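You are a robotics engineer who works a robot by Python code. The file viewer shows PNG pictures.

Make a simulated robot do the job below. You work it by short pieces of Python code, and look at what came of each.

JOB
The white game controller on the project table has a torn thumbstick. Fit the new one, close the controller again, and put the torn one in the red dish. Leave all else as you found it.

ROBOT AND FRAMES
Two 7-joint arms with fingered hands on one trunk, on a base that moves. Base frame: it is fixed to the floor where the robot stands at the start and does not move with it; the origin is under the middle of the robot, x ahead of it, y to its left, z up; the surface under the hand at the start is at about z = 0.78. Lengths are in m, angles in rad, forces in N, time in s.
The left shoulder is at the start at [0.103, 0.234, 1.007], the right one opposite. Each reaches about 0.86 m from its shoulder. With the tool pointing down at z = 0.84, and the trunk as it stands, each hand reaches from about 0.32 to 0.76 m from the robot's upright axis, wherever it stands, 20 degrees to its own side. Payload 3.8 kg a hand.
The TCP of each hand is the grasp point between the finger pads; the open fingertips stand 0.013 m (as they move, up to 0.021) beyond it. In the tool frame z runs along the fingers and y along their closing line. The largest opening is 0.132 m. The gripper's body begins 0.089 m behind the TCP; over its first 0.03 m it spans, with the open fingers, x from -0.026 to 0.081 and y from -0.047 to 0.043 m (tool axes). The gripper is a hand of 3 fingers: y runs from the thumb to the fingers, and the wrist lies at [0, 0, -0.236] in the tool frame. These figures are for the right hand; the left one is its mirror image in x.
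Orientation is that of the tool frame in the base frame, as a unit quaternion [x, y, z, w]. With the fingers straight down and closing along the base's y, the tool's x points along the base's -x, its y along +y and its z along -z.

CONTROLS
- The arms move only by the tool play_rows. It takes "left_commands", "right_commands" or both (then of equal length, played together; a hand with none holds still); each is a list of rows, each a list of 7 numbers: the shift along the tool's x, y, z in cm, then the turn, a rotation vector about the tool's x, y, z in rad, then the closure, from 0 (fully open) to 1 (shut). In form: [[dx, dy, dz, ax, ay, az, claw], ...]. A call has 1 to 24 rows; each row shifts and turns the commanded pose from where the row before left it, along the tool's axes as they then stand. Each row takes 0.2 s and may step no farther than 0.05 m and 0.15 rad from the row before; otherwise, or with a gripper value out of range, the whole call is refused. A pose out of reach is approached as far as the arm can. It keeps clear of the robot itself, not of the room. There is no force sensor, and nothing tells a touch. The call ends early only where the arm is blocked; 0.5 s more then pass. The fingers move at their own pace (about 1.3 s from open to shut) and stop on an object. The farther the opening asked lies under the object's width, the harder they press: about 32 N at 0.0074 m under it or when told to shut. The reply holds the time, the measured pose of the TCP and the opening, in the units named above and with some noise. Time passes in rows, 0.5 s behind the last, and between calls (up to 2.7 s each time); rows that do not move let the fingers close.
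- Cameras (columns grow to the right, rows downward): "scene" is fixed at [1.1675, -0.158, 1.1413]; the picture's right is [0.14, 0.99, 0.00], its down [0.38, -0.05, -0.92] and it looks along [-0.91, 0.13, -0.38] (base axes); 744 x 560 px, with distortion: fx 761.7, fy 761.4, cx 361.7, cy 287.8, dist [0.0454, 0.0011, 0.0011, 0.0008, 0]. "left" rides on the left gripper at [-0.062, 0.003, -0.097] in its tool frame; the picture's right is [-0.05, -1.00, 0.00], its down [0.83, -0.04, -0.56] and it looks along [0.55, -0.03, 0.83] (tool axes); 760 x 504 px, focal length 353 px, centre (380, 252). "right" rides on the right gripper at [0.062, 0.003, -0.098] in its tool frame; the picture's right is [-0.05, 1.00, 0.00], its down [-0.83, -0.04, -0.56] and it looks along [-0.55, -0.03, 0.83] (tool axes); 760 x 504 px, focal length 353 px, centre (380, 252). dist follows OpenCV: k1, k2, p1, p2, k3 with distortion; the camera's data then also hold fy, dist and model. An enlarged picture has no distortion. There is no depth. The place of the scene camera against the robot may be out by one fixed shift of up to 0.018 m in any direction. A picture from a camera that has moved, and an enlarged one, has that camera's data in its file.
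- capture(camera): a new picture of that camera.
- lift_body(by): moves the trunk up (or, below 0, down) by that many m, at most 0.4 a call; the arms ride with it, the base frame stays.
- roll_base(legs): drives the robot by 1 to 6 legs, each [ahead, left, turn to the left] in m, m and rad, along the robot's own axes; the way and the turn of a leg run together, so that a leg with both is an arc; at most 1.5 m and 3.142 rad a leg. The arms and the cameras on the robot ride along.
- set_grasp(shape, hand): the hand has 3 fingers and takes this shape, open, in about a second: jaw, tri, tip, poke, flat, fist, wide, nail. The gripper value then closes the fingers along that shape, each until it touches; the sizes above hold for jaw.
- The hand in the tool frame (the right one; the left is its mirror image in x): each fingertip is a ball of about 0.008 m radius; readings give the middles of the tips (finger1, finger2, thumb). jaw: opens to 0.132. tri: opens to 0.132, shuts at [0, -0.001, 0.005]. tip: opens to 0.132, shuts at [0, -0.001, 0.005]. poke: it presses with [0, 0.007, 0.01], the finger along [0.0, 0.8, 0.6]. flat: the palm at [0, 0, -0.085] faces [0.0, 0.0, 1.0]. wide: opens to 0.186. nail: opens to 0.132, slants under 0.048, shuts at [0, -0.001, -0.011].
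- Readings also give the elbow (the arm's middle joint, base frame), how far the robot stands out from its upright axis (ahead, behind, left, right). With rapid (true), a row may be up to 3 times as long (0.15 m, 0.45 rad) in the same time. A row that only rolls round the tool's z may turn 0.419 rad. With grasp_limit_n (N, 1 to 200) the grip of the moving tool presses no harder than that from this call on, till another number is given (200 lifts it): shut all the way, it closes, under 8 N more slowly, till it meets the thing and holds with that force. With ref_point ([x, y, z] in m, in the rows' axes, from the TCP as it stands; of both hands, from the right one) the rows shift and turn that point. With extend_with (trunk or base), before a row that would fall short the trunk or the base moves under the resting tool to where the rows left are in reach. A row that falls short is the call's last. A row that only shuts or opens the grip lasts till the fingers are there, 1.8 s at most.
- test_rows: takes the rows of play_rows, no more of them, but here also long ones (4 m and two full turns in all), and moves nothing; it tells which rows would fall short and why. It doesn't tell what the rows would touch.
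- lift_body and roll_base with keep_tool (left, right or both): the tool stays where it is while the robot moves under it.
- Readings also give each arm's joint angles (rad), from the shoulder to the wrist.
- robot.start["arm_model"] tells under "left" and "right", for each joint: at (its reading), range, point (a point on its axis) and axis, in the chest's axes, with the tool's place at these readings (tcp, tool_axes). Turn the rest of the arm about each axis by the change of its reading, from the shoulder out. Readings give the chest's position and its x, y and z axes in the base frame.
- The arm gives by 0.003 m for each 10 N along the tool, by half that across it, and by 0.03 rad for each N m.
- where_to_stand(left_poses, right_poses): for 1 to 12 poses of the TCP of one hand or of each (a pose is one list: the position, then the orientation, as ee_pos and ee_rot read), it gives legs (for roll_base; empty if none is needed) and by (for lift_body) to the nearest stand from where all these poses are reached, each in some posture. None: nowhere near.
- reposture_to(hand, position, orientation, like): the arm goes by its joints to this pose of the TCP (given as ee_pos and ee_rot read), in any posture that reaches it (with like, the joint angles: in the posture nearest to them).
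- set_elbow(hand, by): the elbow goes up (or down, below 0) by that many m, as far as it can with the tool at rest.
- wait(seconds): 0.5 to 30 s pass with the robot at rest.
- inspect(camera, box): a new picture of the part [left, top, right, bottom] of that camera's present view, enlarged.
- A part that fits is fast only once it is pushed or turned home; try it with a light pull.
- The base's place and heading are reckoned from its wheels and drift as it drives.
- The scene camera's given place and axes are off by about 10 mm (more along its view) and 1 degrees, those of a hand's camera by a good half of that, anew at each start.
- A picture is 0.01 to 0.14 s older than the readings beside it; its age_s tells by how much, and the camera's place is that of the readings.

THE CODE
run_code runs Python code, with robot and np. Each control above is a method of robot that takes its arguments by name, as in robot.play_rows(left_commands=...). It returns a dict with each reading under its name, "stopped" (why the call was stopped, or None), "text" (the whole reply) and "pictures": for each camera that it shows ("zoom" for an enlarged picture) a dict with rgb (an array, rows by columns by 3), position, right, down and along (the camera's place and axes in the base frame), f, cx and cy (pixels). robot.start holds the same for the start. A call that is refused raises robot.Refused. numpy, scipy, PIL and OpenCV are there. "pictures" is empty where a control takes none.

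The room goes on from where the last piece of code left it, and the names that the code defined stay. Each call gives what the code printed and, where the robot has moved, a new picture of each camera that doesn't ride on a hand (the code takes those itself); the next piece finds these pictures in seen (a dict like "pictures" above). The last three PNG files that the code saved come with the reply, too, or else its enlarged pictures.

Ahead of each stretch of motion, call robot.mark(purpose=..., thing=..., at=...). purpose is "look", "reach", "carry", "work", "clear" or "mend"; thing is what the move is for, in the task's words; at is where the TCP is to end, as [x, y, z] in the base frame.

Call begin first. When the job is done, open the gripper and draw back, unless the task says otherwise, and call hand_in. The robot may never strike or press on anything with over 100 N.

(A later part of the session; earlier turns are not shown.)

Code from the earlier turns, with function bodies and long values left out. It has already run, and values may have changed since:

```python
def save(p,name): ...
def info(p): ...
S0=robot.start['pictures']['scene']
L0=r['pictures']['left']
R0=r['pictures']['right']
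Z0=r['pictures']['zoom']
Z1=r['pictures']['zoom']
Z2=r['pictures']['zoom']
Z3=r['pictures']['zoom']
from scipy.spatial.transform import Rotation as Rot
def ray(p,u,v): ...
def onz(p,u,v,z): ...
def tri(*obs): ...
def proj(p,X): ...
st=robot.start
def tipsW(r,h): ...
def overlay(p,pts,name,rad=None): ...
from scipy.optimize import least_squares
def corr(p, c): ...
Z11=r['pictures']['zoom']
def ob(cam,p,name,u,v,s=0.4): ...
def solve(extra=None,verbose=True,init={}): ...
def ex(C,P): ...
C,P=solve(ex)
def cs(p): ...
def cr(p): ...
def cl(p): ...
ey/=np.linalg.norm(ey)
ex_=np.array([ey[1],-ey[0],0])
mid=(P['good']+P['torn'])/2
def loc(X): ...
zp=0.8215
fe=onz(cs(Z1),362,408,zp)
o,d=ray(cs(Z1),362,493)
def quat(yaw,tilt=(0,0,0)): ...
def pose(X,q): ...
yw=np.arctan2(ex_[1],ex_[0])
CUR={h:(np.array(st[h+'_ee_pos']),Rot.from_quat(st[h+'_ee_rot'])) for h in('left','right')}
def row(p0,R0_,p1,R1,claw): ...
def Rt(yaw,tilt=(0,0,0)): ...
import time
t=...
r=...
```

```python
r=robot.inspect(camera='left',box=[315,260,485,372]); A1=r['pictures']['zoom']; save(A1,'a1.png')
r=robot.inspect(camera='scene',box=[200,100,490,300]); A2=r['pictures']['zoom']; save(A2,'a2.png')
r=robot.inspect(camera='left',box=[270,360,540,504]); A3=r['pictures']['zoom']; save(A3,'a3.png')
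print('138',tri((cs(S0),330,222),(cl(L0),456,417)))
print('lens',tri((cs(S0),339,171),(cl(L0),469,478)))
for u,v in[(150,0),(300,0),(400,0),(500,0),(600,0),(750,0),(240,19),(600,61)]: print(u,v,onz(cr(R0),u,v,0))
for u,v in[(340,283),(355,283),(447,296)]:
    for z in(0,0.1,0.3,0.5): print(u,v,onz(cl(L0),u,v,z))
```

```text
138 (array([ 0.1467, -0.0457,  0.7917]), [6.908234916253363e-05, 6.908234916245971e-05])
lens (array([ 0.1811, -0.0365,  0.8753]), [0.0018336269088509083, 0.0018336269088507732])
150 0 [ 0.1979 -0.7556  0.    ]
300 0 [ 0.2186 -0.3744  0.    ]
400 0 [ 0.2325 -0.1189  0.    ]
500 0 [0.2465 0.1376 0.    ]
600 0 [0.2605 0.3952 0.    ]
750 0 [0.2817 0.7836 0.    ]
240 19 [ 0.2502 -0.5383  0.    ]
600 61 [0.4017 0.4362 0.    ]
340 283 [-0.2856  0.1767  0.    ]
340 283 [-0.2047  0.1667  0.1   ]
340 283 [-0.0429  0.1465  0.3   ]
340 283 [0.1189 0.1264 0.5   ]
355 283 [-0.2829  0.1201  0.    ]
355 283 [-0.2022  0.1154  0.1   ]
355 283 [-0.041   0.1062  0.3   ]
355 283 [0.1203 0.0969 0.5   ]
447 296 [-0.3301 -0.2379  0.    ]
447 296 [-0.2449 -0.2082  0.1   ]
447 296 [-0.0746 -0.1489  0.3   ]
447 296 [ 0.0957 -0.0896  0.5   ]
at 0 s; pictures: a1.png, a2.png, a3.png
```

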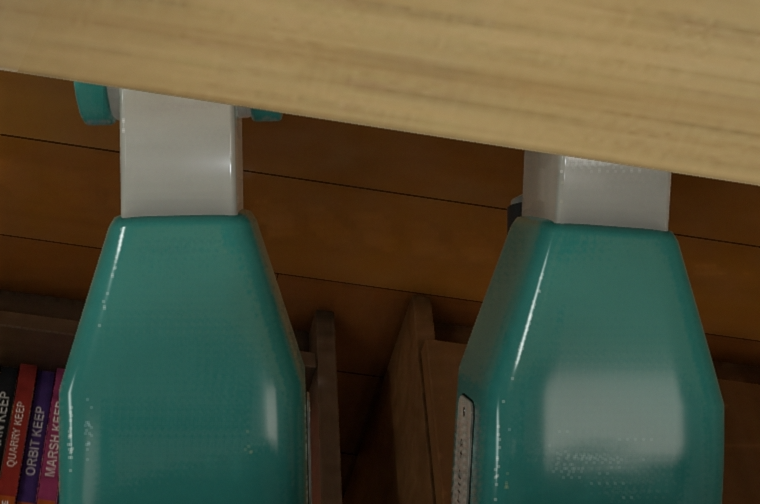

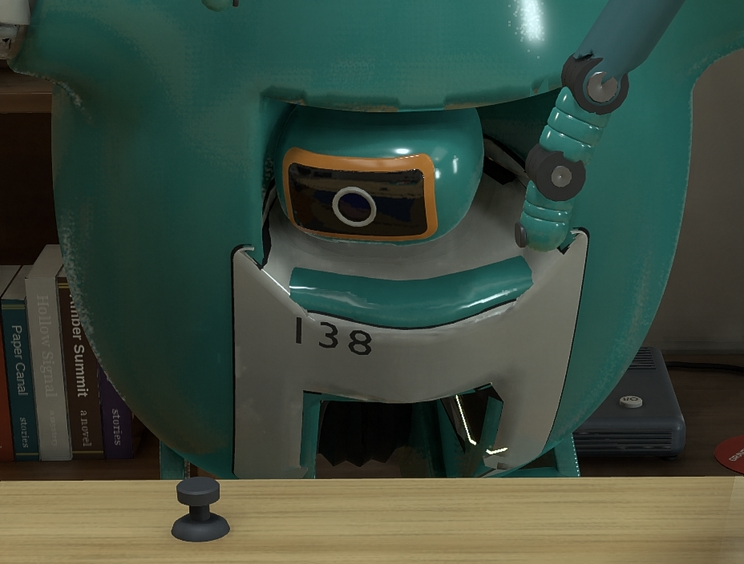

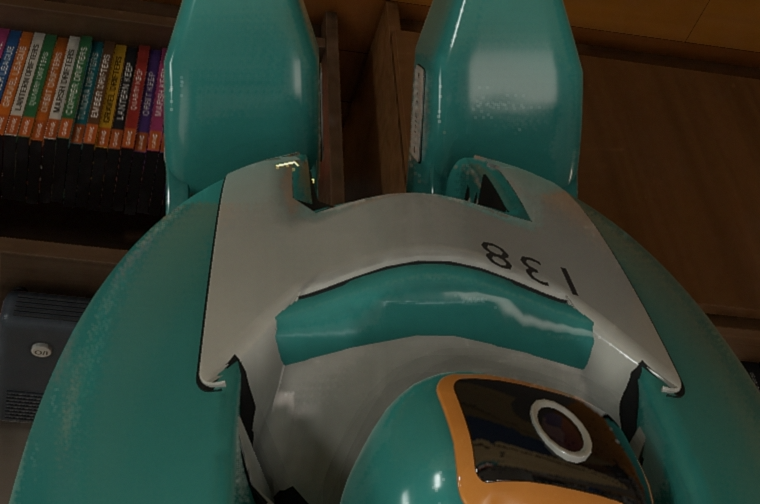

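```python
AM=st['arm_model']
def fk(h,q,allpts=False):
    m=AM[h];R=np.eye(3);t=np.zeros(3);pts=[]
    for i in range(7):
        a=np.array(m['axis'][i]);a/=np.linalg.norm(a);p=np.array(m['point'][i]);pts.append(R@p+t)
        Ri=Rot.from_rotvec(a*(q[i]-m['at'][i])).as_matrix()
        t=t+R@(p-Ri@p);R=R@Ri
    T=np.array(m['tool_axes']).T
    return (R@np.array(m['tcp'])+t,R@T,pts) if allpts else (R@np.array(m['tcp'])+t,R@T)
CH=np.array(st['chest axes']).T;CP=np.array(st['chest position'])
for h in('left','right'):
    p,R,pts=fk(h,st[h+'_joint angles'],True);print(CP+CH@p,np.round(CH@R,3).tolist());print(np.array([CP+CH@x for x in pts]))
def ik(h,X,R,q0,w=0.02):
    lo,hi=np.array(AM[h]['range']).T
    Xc=CH.T@(np.array(X)-CP);Rc=CH.T@R.as_matrix()
    def f(q):
        p,Rm=fk(h,q);return np.r_[(p-Xc)*100,Rot.from_matrix(Rc.T@Rm).as_rotvec()*20,w*(q-q0)]
    s=least_squares(f,np.clip(q0,lo+1e-3,hi-1e-3),bounds=(lo,hi));return s.x,np.linalg.norm(s.fun[:3])/100,np.linalg.norm(s.fun[3:6])/20
def W(x,y,z): X=mid+x*ex_+y*ey;X[2]=z;return X
def emu(X,stand):
    # where X would lie, relative to the robot as it stands now, after the leg (ahead,left,turn)
    a,l,t=stand;return Rot.from_euler('z',-t).apply(np.array(X)-[a,l,0])
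dish=np.array([0.522,0.155,0.80])
def trial(stand,dy):
    t=stand[2];Rr=Rt(yw+dy-t)
    way=[('up',W(-0.15,-0.02,0.92)),('overplate',W(-0.01,0,0.875)),('plate',W(-0.01,0,0.822)),('stick',W(0,-0.024,0.835)),('stickup',W(0,-0.024,0.875)),('dish',dish+[0,0,0.06]),('dishdn',dish+[0,0,0.015]),('dish',dish+[0,0,0.06]),('overnew',P['new']+[0,0,0.06]),('new',P['new']+[0,0,0.002]),('overnew',P['new']+[0,0,0.06]),('stickup',W(0,-0.024,0.875))]
    p0,R0_=CUR['right'];rows=[]
    for n,X in way:
        X=emu(X,stand);rows.append(row(p0,R0_,X,Rr,0));p0,R0_=X,Rr
    r=robot.test_rows(right_commands=rows);return r['text'].split('\n')[0][:330]
for stand in[(0.07,0,0),(0.07,-0.08,0.15),(0.06,-0.12,0.3),(0.09,0.1,0)]:
    for dy in(0,np.pi/2,-np.pi/2): print(stand,round(dy,2),trial(stand,dy))
```

```text
[0.4965 0.0675 0.9463] [[-1.0, 0.001, 0.0], [0.001, 1.0, -0.0], [-0.0, -0.0, -1.0]]
[[0.0707 0.1731 0.9893]
 [0.1013 0.2328 1.0054]
 [0.1908 0.2676 1.0166]
 [0.4081 0.3232 1.0551]
 [0.4554 0.2472 1.0989]
 [0.4964 0.0676 1.1826]
 [0.4964 0.0676 1.1276]]
[ 0.3217 -0.1848  1.0091] [[-1.0, -0.002, 0.0], [-0.002, 1.0, -0.001], [-0.0, -0.001, -1.0]]
[[ 0.0707 -0.1747  0.9893]
 [ 0.1013 -0.2342  1.0065]
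 [ 0.1655 -0.3031  1.0286]
 [ 0.3268 -0.4463  1.101 ]
 [ 0.3406 -0.3667  1.1595]
 [ 0.3217 -0.1845  1.2454]
 [ 0.3217 -0.1846  1.1904]]
(0.07, 0, 0) 0 right hand would fall short: row 6, 7, 8, 9, 10, 11, 12 (row 6: the arm would meet the other arm; short by 0.168 m and 0.0 rad; another posture of the arm reaches the last pose; with extend_with the robot looks for a place from which the rows are in reach)
(0.07, 0, 0) 1.57 right hand would fall short: row 6, 7, 8, 9, 10, 11, 12 (row 6: the arm would meet the other arm; short by 0.17 m and 0.0 rad; another posture of the arm reaches the last pose; with extend_with the robot looks for a place from which the rows are in reach)
(0.07, 0, 0) -1.57 right hand would fall short: row 6, 7, 8, 9, 10, 11, 12 (row 6: the arm would meet the other arm; short by 0.169 m and 0.0 rad; another posture of the arm reaches the last pose; with extend_with the robot looks for a place from which the rows are in reach)
(0.07, -0.08, 0.15) 0 right hand would fall short: row 6, 7, 8, 9, 10, 11, 12 (row 6: the arm would meet the other arm; short by 0.161 m and 0.0 rad; another posture of the arm reaches the last pose; with extend_with the robot looks for a place from which the rows are in reach)
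(0.07, -0.08, 0.15) 1.57 right hand would fall short: row 6, 7, 8, 9, 10, 11, 12 (row 6: the arm would meet the other arm; short by 0.159 m and 0.0 rad; another posture of the arm reaches the last pose; with extend_with the robot looks for a place from which the rows are in reach)
(0.07, -0.08, 0.15) -1.57 right hand would fall short: row 6, 7, 8, 9, 10, 11, 12 (row 6: the arm would meet the other arm; short by 0.159 m and 0.0 rad; another posture of the arm reaches the last pose; with extend_with the robot looks for a place from which the rows are in reach)
(0.06, -0.12, 0.3) 0 right hand would fall short: row 6, 7, 8, 9, 10, 11, 12 (row 6: the arm would meet the other arm; short by 0.111 m and 0.0 rad; another posture of the arm reaches the last pose; with extend_with the robot looks for a place from which the rows are in reach)
(0.06, -0.12, 0.3) 1.57 right hand would fall short: row 6, 7, 8, 9, 10, 11, 12 (row 6: the arm would meet the other arm; short by 0.11 m and 0.0 rad; another posture of the arm reaches the last pose; with extend_with the robot looks for a place from which the rows are in reach)
(0.06, -0.12, 0.3) -1.57 right hand would fall short: row 6, 7, 8, 9, 10, 11, 12 (row 6: the arm would meet the other arm; short by 0.11 m and 0.0 rad; another posture of the arm reaches the last pose; with extend_with the robot looks for a place from which the rows are in reach)
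(0.09, 0.1, 0) 0 right hand would fall short: row 6, 7, 8, 9, 10, 11 (row 6: the arm would meet the other arm; short by 0.09 m and 0.0 rad; another posture of the arm reaches the last pose; with extend_with the robot looks for a place from which the rows are in reach)
(0.09, 0.1, 0) 1.57 right hand would fall short: row 6, 7, 8, 9, 10, 11 (row 6: the arm would meet the other arm; short by 0.09 m and 0.0 rad; another posture of the arm reaches the last pose; with extend_with the robot looks for a place from which the rows are in reach)
(0.09, 0.1, 0) -1.57 right hand would fall short: row 6, 7, 8, 9, 10, 11 (row 6: the arm would meet the other arm; short by 0.088 m and 0.0 rad; another posture of the arm reaches the last pose; with extend_with the robot looks for a place from which the rows are in reach)
at 0 s; pictures: scene
```

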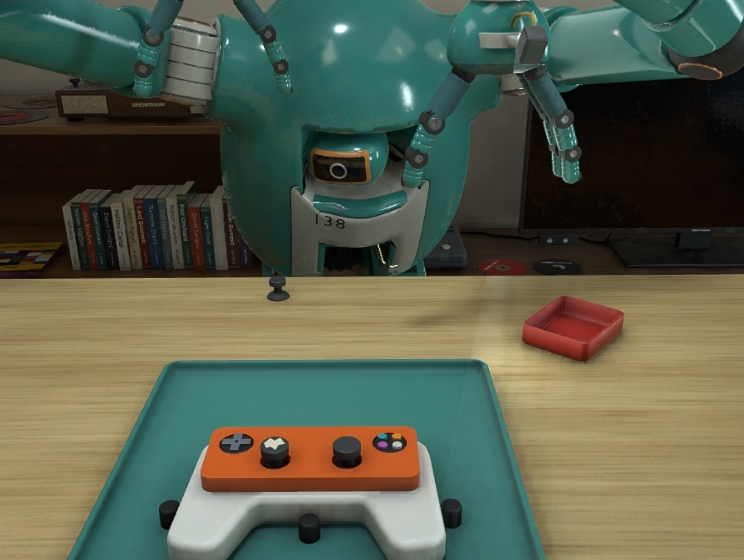

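```python
def trial(stand,dy,lp=(0.42,0.40,0.98),show=False):
    t=stand[2];Rr=Rt(yw+dy-t)
    way=[('up',W(-0.15,-0.02,0.92)),('overplate',W(-0.01,0,0.875)),('plate',W(-0.01,0,0.822)),('stick',W(0,-0.024,0.835)),('stickup',W(0,-0.024,0.875)),('dish',dish+[0,0,0.06]),('dishdn',dish+[0,0,0.015]),('dish',dish+[0,0,0.06]),('overnew',P['new']+[0,0,0.06]),('new',P['new']+[0,0,0.002]),('overnew',P['new']+[0,0,0.06]),('stickup',W(0,-0.024,0.875))]
    p0,R0_=CUR['right'];rows=[];q=np.array(st['right_joint angles'])
    for n,X in way:
        X=emu(X,stand);rows.append(row(p0,R0_,X,Rr,0));p0,R0_=X,Rr
        if show:
            q,e1,e2=ik('right',X,Rr,q);print('   ',n,np.round(q,2),round(e1,4),round(e2,3))
    lrows=[row(*CUR['left'],lp,CUR['left'][1],0)]+[[0.]*7]*(len(rows)-1)
    r=robot.test_rows(right_commands=rows,left_commands=lrows);return ' | '.join(l[:260] for l in r['text'].split('\n') if 'fingertips' not in l)
for stand in[(0.07,0,0),(0.08,-0.05,0),(0.07,-0.08,0.15),(0.05,-0.05,0.2),(0.06,-0.12,0.3),(0.09,0.1,0)]:
    for dy in(0,np.pi/2,-np.pi/2): print(stand,round(dy,2),trial(stand,dy))
for dy in(0,np.pi/2,-np.pi/2): trial((0.07,0,0),dy,show=True);print()
```

```text
(0.07, 0, 0) 0 right hand would fall short: row 10, 11 (row 10: joint 4, 6 at its end (1 is at the shoulder); short by 0.059 m and 0.0 rad; another posture of the arm reaches the last pose; with extend_with the robot looks for a place from which the rows are in reach)
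(0.07, 0, 0) 1.57 right hand would fall short: row 10, 11 (row 10: joint 4, 6 at its end (1 is at the shoulder); short by 0.058 m and 0.0 rad; another posture of the arm reaches the last pose; with extend_with the robot looks for a place from which the rows are in reach)
(0.07, 0, 0) -1.57 right hand would fall short: row 10, 11 (row 10: joint 4, 6 at its end (1 is at the shoulder); short by 0.059 m and 0.0 rad; another posture of the arm reaches the last pose; with extend_with the robot looks for a place from which the rows are in reach)
(0.08, -0.05, 0) 0 every row is in reach
(0.08, -0.05, 0) 1.57 every row is in reach
(0.08, -0.05, 0) -1.57 every row is in reach
(0.07, -0.08, 0.15) 0 right hand would fall short: row 10 (row 10: joint 4, 6 at its end (1 is at the shoulder); short by 0.033 m and 0.0 rad; another posture of the arm reaches the last pose; with extend_with the robot looks for a place from which the rows are in reach)
(0.07, -0.08, 0.15) 1.57 right hand would fall short: row 10 (row 10: joint 4, 6 at its end (1 is at the shoulder); short by 0.035 m and 0.0 rad; another posture of the arm reaches the last pose; with extend_with the robot looks for a place from which the rows are in reach)
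(0.07, -0.08, 0.15) -1.57 right hand would fall short: row 10, 11 (row 10: joint 4, 6 at its end (1 is at the shoulder); short by 0.038 m and 0.0 rad; another posture of the arm reaches the last pose; with extend_with the robot looks for a place from which the rows are in reach)
(0.05, -0.05, 0.2) 0 right hand would fall short: row 9, 10, 11 (row 9: joint 4, 6 at its end (1 is at the shoulder); short by 0.008 m and 0.0 rad; another posture of the arm reaches the last pose; with extend_with the robot looks for a place from which the rows are in reach)
(0.05, -0.05, 0.2) 1.57 right hand would fall short: row 9, 10, 11 (row 9: joint 4, 6 at its end (1 is at the shoulder); short by 0.009 m and 0.0 rad; another posture of the arm reaches the last pose; with extend_with the robot looks for a place from which the rows are in reach)
(0.05, -0.05, 0.2) -1.57 right hand would fall short: row 9, 10, 11 (row 9: joint 4, 6 at its end (1 is at the shoulder); short by 0.01 m and 0.0 rad; another posture of the arm reaches the last pose; with extend_with the robot looks for a place from which the rows are in reach)
(0.06, -0.12, 0.3) 0 right hand would fall short: row 10, 11 (row 10: joint 4, 6 at its end (1 is at the shoulder); short by 0.036 m and 0.0 rad; another posture of the arm reaches the last pose; with extend_with the robot looks for a place from which the rows are in reach)
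(0.06, -0.12, 0.3) 1.57 right hand would fall short: row 10, 11 (row 10: joint 4, 6 at its end (1 is at the shoulder); short by 0.038 m and 0.0 rad; another posture of the arm reaches the last pose; with extend_with the robot looks for a place from which the rows are in reach)
(0.06, -0.12, 0.3) -1.57 right hand would fall short: row 10, 11 (row 10: joint 4, 6 at its end (1 is at the shoulder); short by 0.039 m and 0.0 rad; another posture of the arm reaches the last pose; with extend_with the robot looks for a place from which the rows are in reach)
(0.09, 0.1, 0) 0 right hand would fall short: row 9, 10, 11 (row 9: joint 4, 6 at its end (1 is at the shoulder); short by 0.07 m and 0.0 rad; another posture of the arm reaches the last pose; with extend_with the robot looks for a place from which the rows are in reach)
(0.09, 0.1, 0) 1.57 right hand would fall short: row 9, 10, 11 (row 9: joint 4, 6 at its end (1 is at the shoulder); short by 0.071 m and 0.0 rad; another posture of the arm reaches the last pose; with extend_with the robot looks for a place from which the rows are in reach)
(0.09, 0.1, 0) -1.57 right hand would fall short: row 9, 10, 11 (row 9: joint 4 at its end (1 is at the shoulder); short by 0.077 m and 0.0 rad; another posture of the arm reaches the last pose; with extend_with the robot looks for a place from which the rows are in reach)
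    up [ 2.11  1.   -0.99  1.66  1.73 -1.91 -0.26] 0.0 0.0
    overplate [ 2.17  0.71 -1.15  0.9   1.53 -1.79 -0.77] 0.0 0.0
    plate [ 2.08  0.72 -1.16  0.96  1.51 -1.71 -0.74] 0.0 0.0
    stick [ 2.09  0.75 -1.16  0.93  1.52 -1.73 -0.8 ] 0.0 0.0
    stickup [ 2.16  0.75 -1.15  0.88  1.53 -1.79 -0.82] 0.0 0.0
    dish [ 2.26  0.27 -1.15  1.29  1.61 -1.76  0.08] 0.0 0.0
    dishdn [ 2.19  0.26 -1.2   1.32  1.56 -1.69  0.09] 0.0 0.0
    dish [ 2.26  0.27 -1.15  1.29  1.61 -1.75  0.08] 0.0 0.0
    overnew [ 1.85  1.02 -0.7   2.51  1.93 -1.89  0.51] 0.0 0.0
    new [ 1.6   0.9  -0.68  2.51  1.71 -2.01  0.47] 0.0058 0.034
    overnew [ 1.76  0.93 -0.59  2.51  1.93 -2.01  0.55] 0.0 0.0
    stickup [ 2.11  0.72 -1.01  0.87  1.42 -1.85 -0.83] 0.0 0.0

    up [ 2.07  0.98 -0.94  1.66  1.7  -1.94 -1.82] 0.0 0.0
    overplate [ 2.15  0.7  -1.1   0.9   1.5  -1.81 -2.34] 0.0 0.0
    plate [ 2.06  0.71 -1.12  0.96  1.47 -1.73 -2.31] 0.0 0.0
    stick [ 2.08  0.75 -1.11  0.93  1.48 -1.75 -2.37] 0.0 0.0
    stickup [ 2.15  0.74 -1.1   0.87  1.49 -1.81 -2.4 ] 0.0 0.0
    dish [ 2.23  0.26 -1.11  1.29  1.57 -1.79 -1.49] 0.0 0.0
    dishdn [ 2.16  0.25 -1.16  1.32  1.52 -1.73 -1.48] 0.0 0.0
    dish [ 2.23  0.26 -1.11  1.29  1.57 -1.79 -1.49] 0.0 0.0
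    overnew [ 1.85  1.03 -0.7   2.51  1.93 -1.89 -1.06] 0.0 0.0
    new [ 1.6   0.9  -0.68  2.51  1.71 -2.01 -1.1 ] 0.0058 0.034
    overnew [ 1.76  0.93 -0.59  2.51  1.93 -2.01 -1.02] 0.0 0.0
    stickup [ 2.11  0.72 -1.01  0.87  1.42 -1.85 -2.4 ] 0.0 0.0

    up [ 2.15  1.02 -1.07  1.66  1.77 -1.86  1.31] 0.0 0.0
    overplate [ 2.19  0.72 -1.21  0.9   1.59 -1.76  0.8 ] 0.0 0.0
    plate [ 2.11  0.73 -1.23  0.96  1.56 -1.68  0.83] 0.0 0.0
    stick [ 2.12  0.76 -1.22  0.93  1.57 -1.7   0.77] 0.0 0.0
    stickup [ 2.19  0.76 -1.21  0.88  1.58 -1.77  0.75] 0.0 0.0
    dish [ 2.29  0.28 -1.21  1.29  1.66 -1.71  1.65] 0.0 0.0
    dishdn [ 2.22  0.28 -1.25  1.32  1.61 -1.65  1.66] 0.0 0.0
    dish [ 2.29  0.28 -1.21  1.29  1.66 -1.71  1.65] 0.0 0.0
    overnew [ 1.85  1.03 -0.7   2.51  1.93 -1.89  2.08] 0.0 0.0
    new [ 1.6   0.9  -0.68  2.51  1.71 -2.01  2.04] 0.0058 0.034
    overnew [ 1.76  0.93 -0.59  2.51  1.93 -2.01  2.13] 0.0 0.0
    stickup [ 2.11  0.72 -1.01  0.87  1.42 -1.85  0.74] 0.0 0.0
at 0 s; pictures: scene
```

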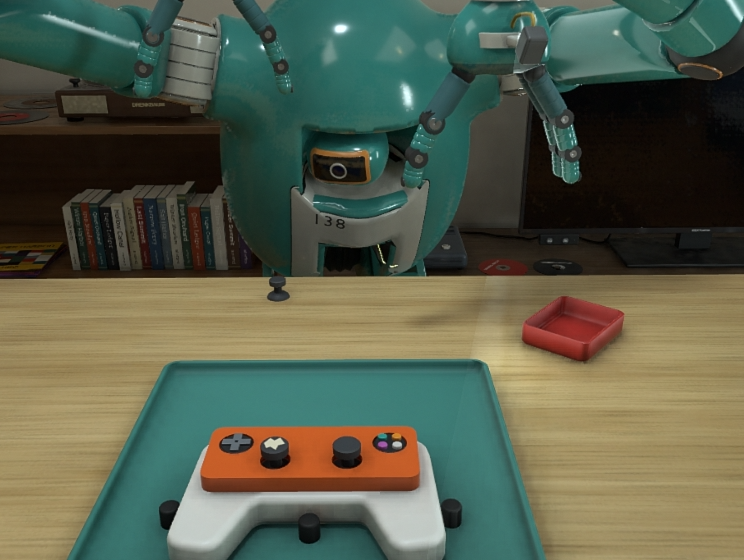

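```python
from scipy.spatial.transform import Slerp
CLAW={'left':0.0,'right':0.0}
def bez(pts,s):
    pts=[np.array(p,float) for p in pts]
    while len(pts)>1: pts=[(1-s)*a+s*b for a,b in zip(pts[:-1],pts[1:])]
    return pts[0]
def ease(n,a=0.25,b=0.3):
    t=(np.arange(n)+0.5)/n;v=np.minimum(1,np.minimum(t/a if a else 9,(1-t)/b if b else 9)*0.9+0.1);return np.cumsum(v)/v.sum()
def path(h,ctrl,R1=None,claw=None,n=10,a=0.25,b=0.3,rot=(0,1),cl=(0,1),start=None):
    p0,R0_,c0=start if start else (*CUR[h],CLAW[h])
    R1=R0_ if R1 is None else R1;claw=c0 if claw is None else claw
    S=np.linspace(0,1,400);B=np.array([bez([p0]+list(ctrl),s) for s in S]);L=np.r_[0,np.cumsum(np.linalg.norm(np.diff(B,axis=0),axis=1))]
    rv=(R0_.inv()*R1).as_rotvec();out=[]
    for e in ease(n,a,b):
        X=np.array([np.interp(e*L[-1],L,B[:,k]) for k in range(3)]) if L[-1]>1e-9 else p0
        fr=np.clip((e-rot[0])/(rot[1]-rot[0]),0,1);fc=np.clip((e-cl[0])/(cl[1]-cl[0]),0,1)
        out.append((X,R0_*Rot.from_rotvec(rv*fr),float(c0+(claw-c0)*fc)))
    return out
def torows(h,ps):
    p0,R0_=CUR[h];rows=[]
    for X,R,c in ps: rows.append(row(p0,R0_,X,R,c));p0,R0_=X,R
    return rows
LAST={}
def play(test=False,quiet=False,right=None,left=None,**kw):
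    hs={h:p for h,p in(('right',right),('left',left)) if p is not None}
    args={h+'_commands':torows(h,p) for h,p in hs.items()}
    if test:
        for k,v in args.items(): v=np.array(v);print(k,len(v),'max step',np.linalg.norm(v[:,:3],axis=1).max().round(2),np.linalg.norm(v[:,3:6],axis=1).max().round(3))
        print(robot.test_rows(**args)['text']);return
    r=robot.play_rows(**args,**kw);LAST['r']=r
    for h,p in hs.items():
        CUR[h]=(np.array(p[-1][0]),p[-1][1]);CLAW[h]=p[-1][2]
    if not quiet: rep(r,hs)
    return r
def rep(r,hs=('right',)):
    print('t',r['time'],'stopped',r['stopped'],'base',r.get('robot x, y, heading'),'chest',r.get('chest position'))
    for h in hs:
        print(h,'pos',r[h+'_ee_pos'],'err mm',np.round((np.array(r[h+'_ee_pos'])-CUR[h][0])*1000,1),'rot err',np.round((Rot.from_quat(r[h+'_ee_rot'])*CUR[h][1].inv()).as_rotvec(),4),'open',r[h+'_opening'],'tips',r[h+'_fingertips'],'q',r[h+'_joint angles'])
for stand in[(0.065,-0.05,0),(0.07,-0.06,0),(0.07,-0.07,0),(0.08,-0.04,0),(0.08,-0.06,0),(0.09,-0.06,0),(0.07,-0.05,-0.05),(0.08,-0.05,-0.07)]:
    dy=-np.pi/2;Rr=Rt(yw+dy-stand[2]);q=np.array([2.12,0.76,-1.22,0.93,1.57,-1.7,0.77])
    e=[ik('right',emu(X,stand),Rr,q)[0][3].round(2) for X in(W(0,-0.024,0.835),W(-0.01,0,0.89),dish+[0,0,0.06],P['new']+[0,0,0.005])]
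    print(stand,e,trial(stand,dy,lp=(0.30,0.42,0.98)))
```

```text
(0.065, -0.05, 0) [np.float64(0.79), np.float64(0.69), np.float64(1.01), np.float64(2.47)] every row is in reach
(0.07, -0.06, 0) [np.float64(0.81), np.float64(0.72), np.float64(0.97), np.float64(2.46)] every row is in reach
(0.07, -0.07, 0) [np.float64(0.79), np.float64(0.68), np.float64(0.9), np.float64(2.44)] every row is in reach
(0.08, -0.04, 0) [np.float64(0.95), np.float64(0.88), np.float64(1.13), np.float64(2.51)] right hand would fall short: row 10 (row 10: joint 4, 6 at its end (1 is at the shoulder); short by 0.025 m and 0.0 rad; another posture of the arm reaches the last pose; with extend_with the robot looks for a place from which the rows are in reach)
(0.08, -0.06, 0) [np.float64(0.91), np.float64(0.82), np.float64(1.02), np.float64(2.49)] every row is in reach
(0.09, -0.06, 0) [np.float64(0.99), np.float64(0.91), np.float64(1.06), np.float64(2.51)] every row is in reach
(0.07, -0.05, -0.05) [np.float64(0.7), np.float64(0.58), np.float64(0.94), np.float64(2.44)] every row is in reach
(0.08, -0.05, -0.07) [np.float64(0.75), np.float64(0.65), np.float64(0.96), np.float64(2.45)] every row is in reach
at 0 s; pictures: scene
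```

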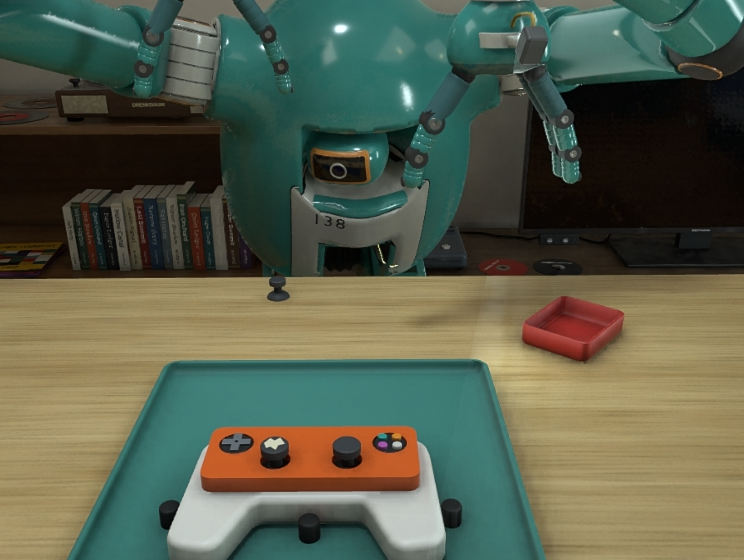

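```python
CUR={'left':(np.array([0.497,0.0685,0.948]),Rot.from_quat([0,1,0,0])),'right':(np.array([0.3225,-0.184,1.0098]),Rot.from_quat([0,1,0,0]))}
RG=Rt(yw-np.pi/2)
pr=path('right',[[0.48,-0.15,0.98],[0.645,-0.058,0.90]],RG,0.38,n=18,a=0.2,b=0.25)
pl=path('left',[[0.47,0.30,0.98],[0.30,0.42,0.98]],None,None,n=15,a=0.2,b=0.3);pl+=[pl[-1]]*3
play(test=True,right=pr,left=pl)
```

```text
right_commands 18 max step 2.54 0.118
left_commands 18 max step 3.58 0.0
every row is in reach
left fingertips at the last pose, as now bent (base frame): [[0.313, 0.494, 0.975], [0.289, 0.494, 0.975], [0.301, 0.345, 0.976]]
right fingertips at the last pose, as now bent (base frame): [[0.721, -0.056, 0.896], [0.718, -0.08, 0.896], [0.571, -0.048, 0.897]]
at 0 s; pictures: scene
```

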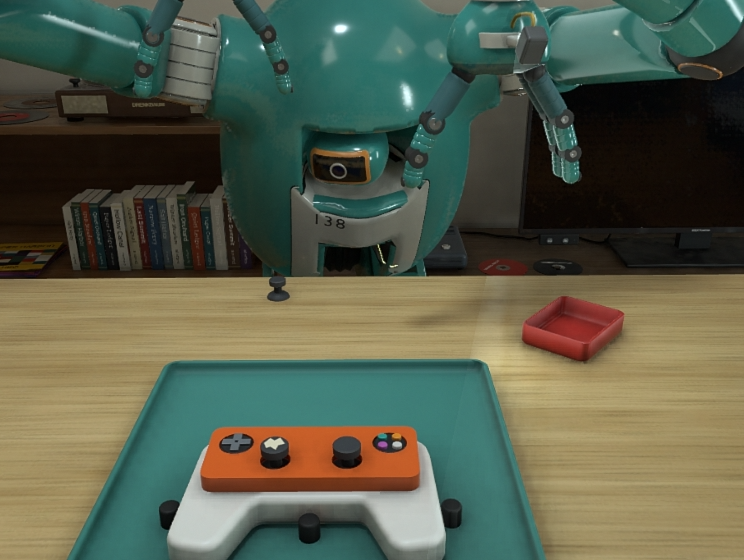

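```python
robot.mark(purpose='reach',thing='face plate of the white game controller',at=[0.735,-0.123,0.83])
r1=play(right=pr,left=pl)
print(r1['text'])
def cap(c,name=None):
    p=robot.capture(camera=c)['pictures'][c]
    if name: save(p,name)
    return p
def zoom(c,box,name=None):
    p=robot.inspect(camera=c,box=[int(b) for b in box])['pictures']['zoom']
    if name: save(p,name)
    return p
L1=cap('left','l1.png');R1=cap('right','r1.png');S1=cap('scene')
```

```text
t 4.1 stopped None base [0.0028, 0.0032, -0.003] chest [0.0557, 0.0004, 1.0015]
right pos [0.6474, -0.0588, 0.9023] err mm [ 2.4 -0.8  2.3] rot err [-0.0043 -0.0011  0.0022] open 0.0809 tips [[0.0116, 0.0483, 0.0043], [-0.0122, 0.0484, 0.005], [0.0001, -0.0487, 0.0044]] q [2.335, 0.634, -1.386, 0.888, 1.758, -1.724, 0.909]
left pos [0.3007, 0.4202, 0.9783] err mm [ 0.7  0.2 -1.7] rot err [0.    0.    0.002] open 0.1321 tips [[-0.0115, 0.0742, 0.0045], [0.0117, 0.0739, 0.0048], [0.0004, -0.0743, 0.0045]] q [2.189, 2.257, -1.059, 2.169, -0.997, 1.934, -1.023]
time: 4.1
left_ee_pos: [0.3007, 0.4202, 0.9783]
left_ee_rot: [-0.001, 1.0, 0.0, 0.0]
left_opening: 0.1321
left_shape: jaw
left_fingertips: [[-0.0115, 0.0742, 0.0045], [0.0117, 0.0739, 0.0048], [0.0004, -0.0743, 0.0045]]
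left_joint angles: [2.189, 2.257, -1.059, 2.169, -0.997, 1.934, -1.023]
left_elbow: [0.0541, 0.542, 1.0973]
right_ee_pos: [0.6474, -0.0588, 0.9023]
right_ee_rot: [0.752, 0.659, -0.001, 0.002]
right_opening: 0.0809
right_shape: jaw
right_fingertips: [[0.0116, 0.0483, 0.0043], [-0.0122, 0.0484, 0.005], [0.0001, -0.0487, 0.0044]]
right_joint angles: [2.335, 0.634, -1.386, 0.888, 1.758, -1.724, 0.909]
right_elbow: [0.4147, -0.2403, 1.0857]
left joints allow a turn about the tool's z of: [1.92, -4.189]
right joints allow a turn about the tool's z of: [2.094, -3.84]
trunk travel left (down, up): [-0.3, 0.182]
robot x, y, heading: [0.0028, 0.0032, -0.003]
stands out: [0.721, 0.29, 0.617, 0.313]
chest position: [0.0557, 0.0004, 1.0015]
chest axes: [[0.8427, 0.0, -0.5384], [0.0, 1.0, 0.0], [0.5384, 0.0, 0.8427]]
at 4 s; pictures: scene, l1.png, r1.png
```

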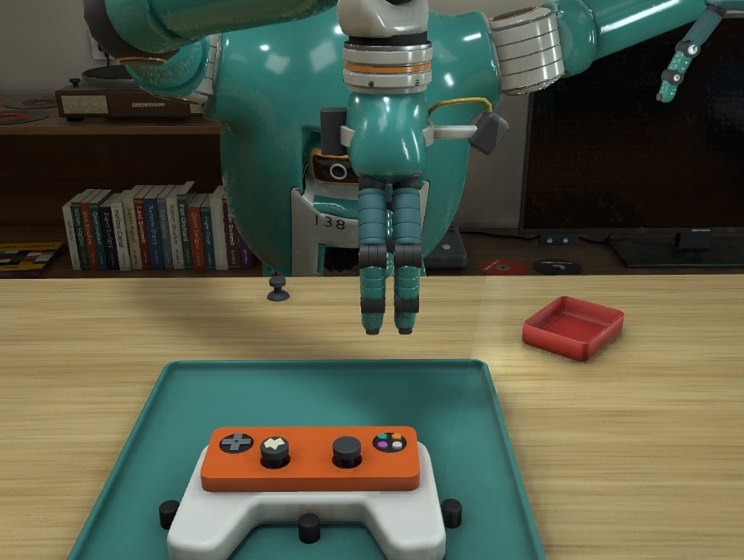

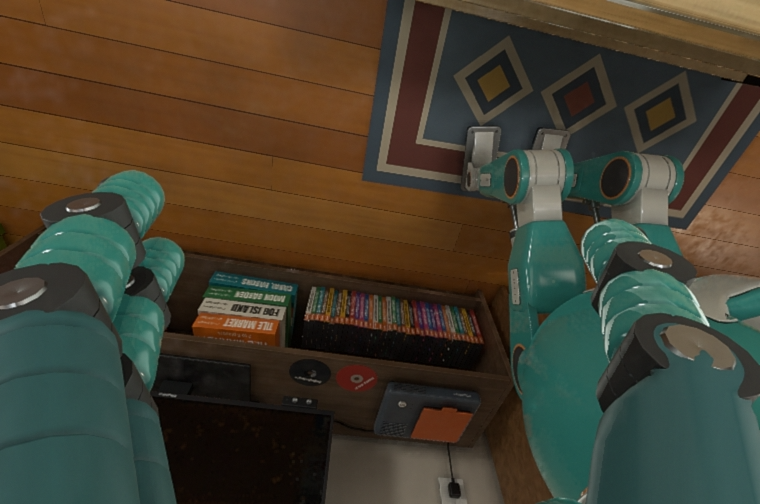

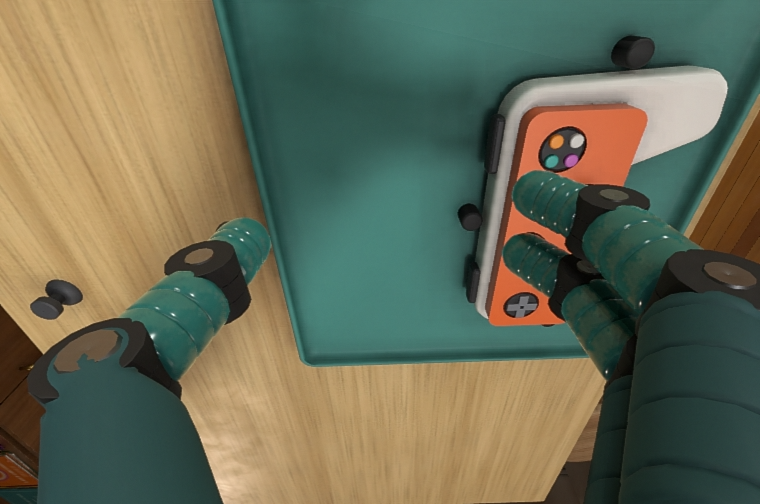

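```python
def ony(p,u,v,y):
    o,d=ray(p,u,v);return o+d*(y-o[1])/d[1]
print('knees',ony(cl(L1),548,150,0.09),ony(cl(L1),660,155,-0.09),'toes',onz(cl(L1),483,128,0.02),onz(cl(L1),553,130,0.02),'shelf',onz(cl(L1),560,35,0.1))
B1=zoom('right',[520,115,610,185],'b1.png');B2=zoom('right',[480,275,570,335],'b2.png');B3=zoom('right',[15,268,105,328],'b3.png')
B4=zoom('scene',[335,270,445,350])
print(info(B1),info(B2),info(B3),info(B4))
```

```text
knees [0.1671 0.09   0.4077] [ 0.1821 -0.09    0.4551] toes [0.1078 0.1068 0.02  ] [ 0.1124 -0.0993  0.02  ] shelf [ 0.3481 -0.0054  0.1   ]
{'position': [0.6573, 0.0032, 0.9977], 'right': [0.9831, -0.183, 0.0016], 'down': [-0.1525, -0.8146, 0.5596], 'along': [-0.1011, -0.5504, -0.8288], 'f': 2538.7, 'cx': -952.0, 'cy': 986.4, 'age_s': 0.025} {'position': [0.6573, 0.0032, 0.9977], 'right': [0.9831, -0.183, 0.0016], 'down': [-0.1525, -0.8146, 0.5596], 'along': [-0.1011, -0.5504, -0.8288], 'f': 2961.9, 'cx': -838.0, 'cy': -193.2, 'age_s': 0.025} {'position': [0.6573, 0.0032, 0.9977], 'right': [0.9831, -0.183, 0.0016], 'down': [-0.1525, -0.8146, 0.5596], 'along': [-0.1011, -0.5504, -0.8288], 'f': 2961.9, 'cx': 3068.0, 'cy': -134.4, 'age_s': 0.025} {'position': [1.1675, -0.158, 1.1413], 'right': [0.1429, 0.9897, 0.0], 'down': [0.3795, -0.0548, -0.9236], 'along': [-0.9141, 0.132, -0.3834], 'f': 5155.4, 'cx': 180.6, 'cy': 131.9, 'age_s': 0.036}
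at 4 s; pictures: b1.png, b2.png, b3.png
```

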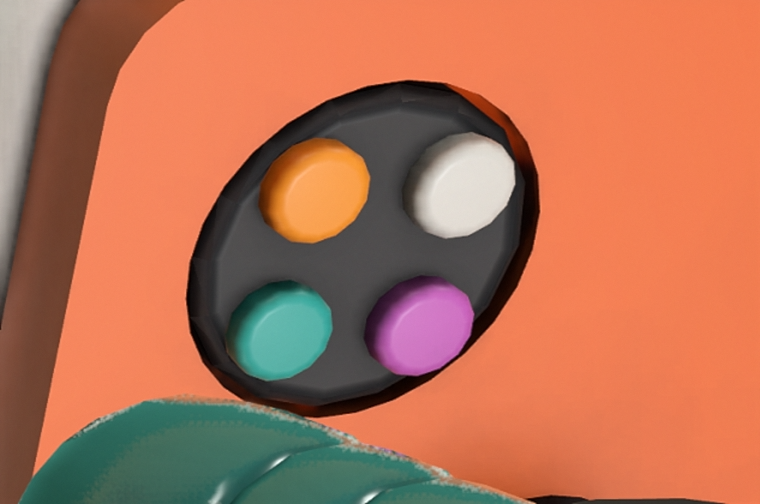

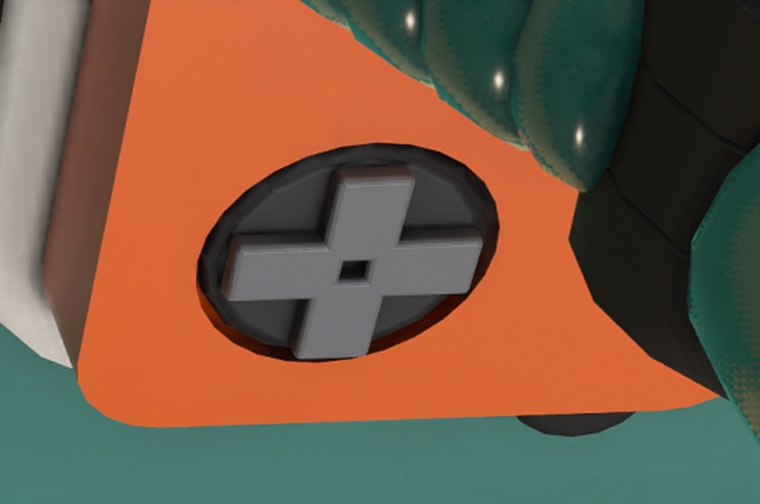

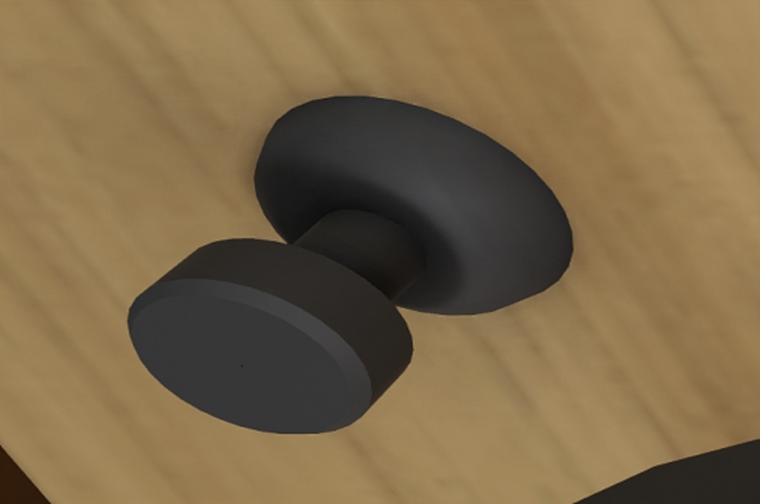

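```python
save(B4,'b4.png')
robot.mark(purpose='reach',thing='face plate of the white game controller',at=[0.735,-0.123,0.83])
r2=robot.roll_base(legs=[[0.07,-0.065,0.0]])
print(r2['text'])
R2=cap('right','r2.png');S2=cap('scene');print(info(R2))
```

```text
time: 8.0
left_ee_pos: [0.3467, 0.3782, 0.9793]
left_ee_rot: [-0.001, 1.0, 0.0, 0.0]
left_opening: 0.1321
left_shape: jaw
left_fingertips: [[-0.0115, 0.0742, 0.0045], [0.0117, 0.0739, 0.0048], [0.0004, -0.0743, 0.0045]]
left_joint angles: [2.189, 2.257, -1.059, 2.169, -0.997, 1.934, -1.023]
left_elbow: [0.1016, 0.5012, 1.0946]
right_ee_pos: [0.6933, -0.1007, 0.9025]
right_ee_rot: [0.752, 0.66, -0.001, 0.002]
right_opening: 0.0809
right_shape: jaw
right_fingertips: [[0.0119, 0.0488, 0.0052], [-0.0119, 0.0493, 0.0051], [0.0003, -0.0507, 0.0041]]
right_joint angles: [2.335, 0.635, -1.386, 0.89, 1.758, -1.724, 0.909]
right_elbow: [0.4599, -0.2856, 1.0876]
trunk travel left (down, up): [-0.299, 0.183]
robot x, y, heading: [0.046, -0.0445, 0.0]
stands out: [0.721, 0.29, 0.617, 0.313]
chest position: [0.1017, -0.0432, 1.001]
chest axes: [[0.8427, 0.0003, -0.5384], [-0.0003, 1.0, 0.0], [0.5384, 0.0002, 0.8427]]
stopped in leg 1: the robot was blocked (the scanner: something stands in the base's way); the commanded pose is now the measured one
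{'position': [0.7032, -0.0401, 0.9968], 'right': [0.9834, -0.1812, 0.0017], 'down': [-0.1512, -0.8153, 0.5589], 'along': [-0.0999, -0.5499, -0.8293], 'f': 352.6, 'cx': 380.0, 'cy': 252.0, 'age_s': 0.024}
at 8 s; pictures: scene, b4.png, r2.png
```

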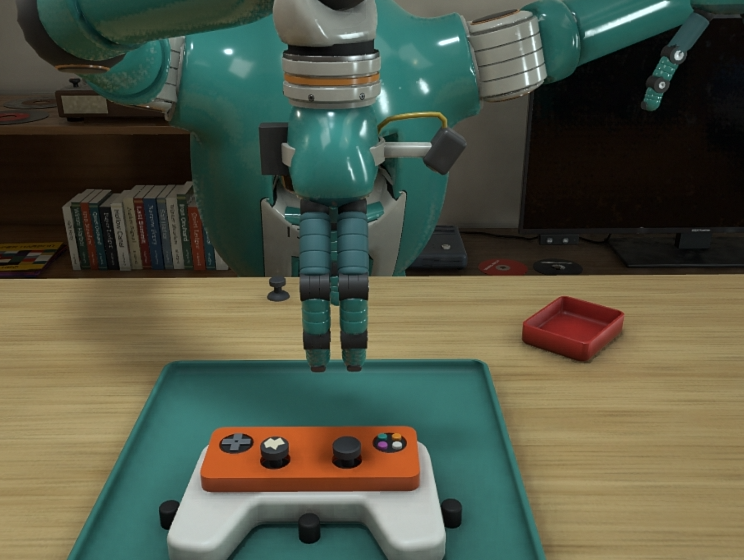

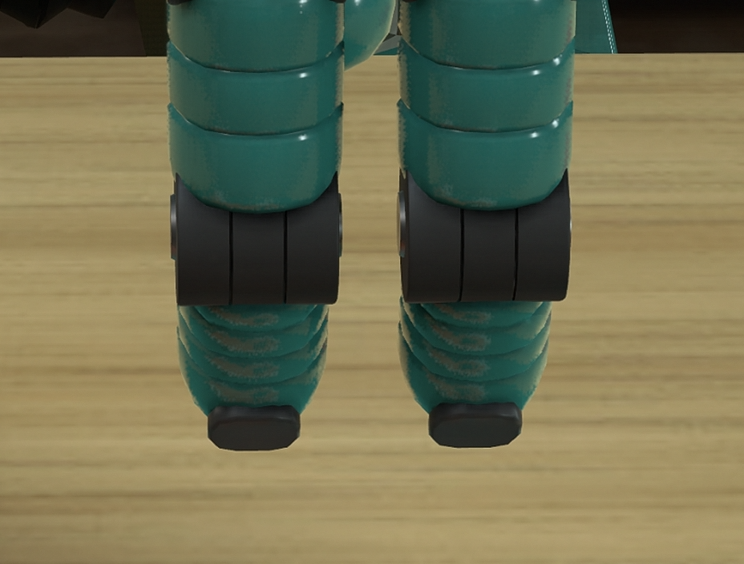

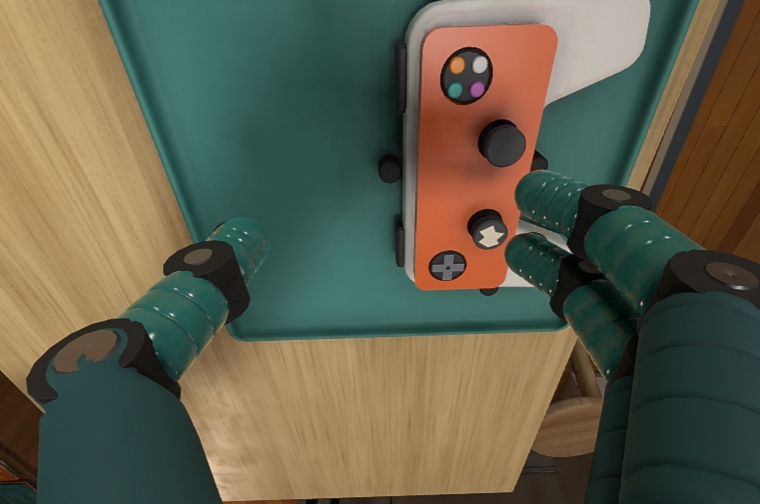

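```python
CUR={h:(np.array(r2[h+'_ee_pos']),Rot.from_quat(r2[h+'_ee_rot'])) for h in('left','right')}
CH=np.array(r2['chest axes']).T;CP=np.array(r2['chest position'])
def t1(X,R=RG):
    return robot.test_rows(right_commands=[row(*CUR['right'],X,R,0.38)])['text'].split('\n')[0][:400]
for n,X in[('plate',W(-0.01,0,0.823)),('plate up',W(-0.01,0,0.855)),('stick',W(0,-0.024,0.833)),('stick up',W(0,-0.024,0.86)),('+1',W(0.01,-0.024,0.833)),('+2',W(0.02,-0.024,0.833)),('+3',W(0.03,-0.024,0.833)),('+4',W(0.04,-0.024,0.833))]:
    q,e1,e2=ik('right',X,RG,np.array(r2['right_joint angles']))
    print(n,np.round(q,2),round(e1,4),t1(X))
print(robot.where_to_stand(right_poses=[pose(W(0,-0.024,0.833),RG.as_quat())])['text'])
```

```text
plate [ 2.22  0.53 -1.43  0.63  1.71 -1.61  0.71] 0.0 every row is in reach
plate up [ 2.27  0.52 -1.42  0.57  1.72 -1.67  0.69] 0.0 every row is in reach
stick [ 2.23  0.56 -1.42  0.6   1.71 -1.63  0.66] 0.0 every row is in reach
stick up [ 2.27  0.55 -1.42  0.55  1.72 -1.68  0.63] 0.0 every row is in reach
+1 [ 2.24  0.48 -1.43  0.41  1.71 -1.64  0.55] 0.0 every row is in reach
+2 [ 2.26  0.38 -1.53  0.19  1.79 -1.63  0.43] 0.0023 right hand would fall short: row 1 (row 1: the arm is stretched; short by 0.01 m and 0.0 rad; the last pose is in reach with the trunk moved by -0.1 m; with extend_with the robot looks for a place from which the rows are in reach)
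+3 [ 2.26  0.38 -1.53  0.19  1.79 -1.61  0.43] 0.0063 right hand would fall short: row 1 (row 1: the arm is stretched; short by 0.027 m and 0.0 rad; no clear posture reaches the last pose from here; it does with the base 0.1 m ahead and 0.0 to the left; it does with the tool turned by [-0.035, -0.262, 0.0] rad about the base axes; with extend_with the robot looks for a place from which the rows are in reach)
+4 [ 2.26  0.39 -1.53  0.19  1.78 -1.59  0.42] 0.0102 right hand would fall short: row 1 (row 1: the arm is stretched; short by 0.042 m and 0.0 rad; no clear posture reaches the last pose from here; it does with the base 0.1 m ahead and 0.0 to the left; it does with the tool turned by [0.314, -0.419, 0.0] rad about the base axes; with extend_with the robot looks for a place from which the rows are in reach)
legs: [[1.2, 0.375, 0.0], [0.0, 0.0, -1.047]]
by: 0.1
at 8 s; pictures: scene
```

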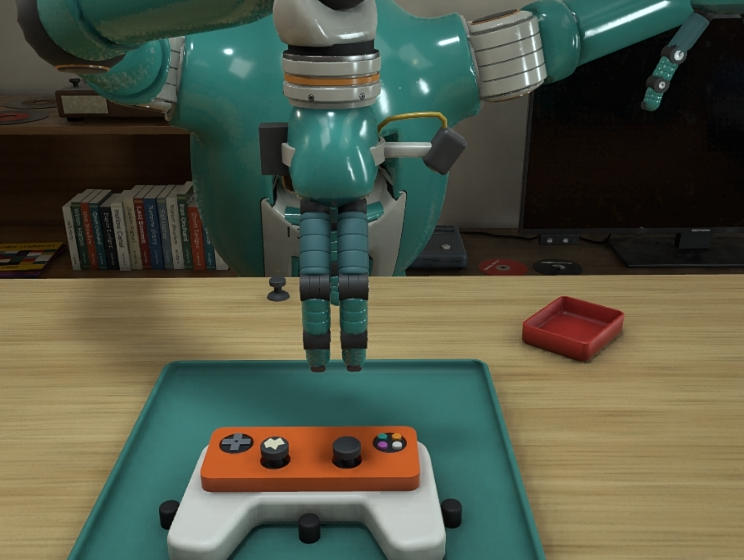

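```python
C1=zoom('right',[420,40,540,120],'c1.png');C2=zoom('right',[410,205,530,285],'c2.png');C3=zoom('right',[450,105,570,185],'c3.png')
C4=zoom('scene',[280,305,390,385])
```

```text
at 8 s; pictures: c1.png, c2.png, c3.png
```

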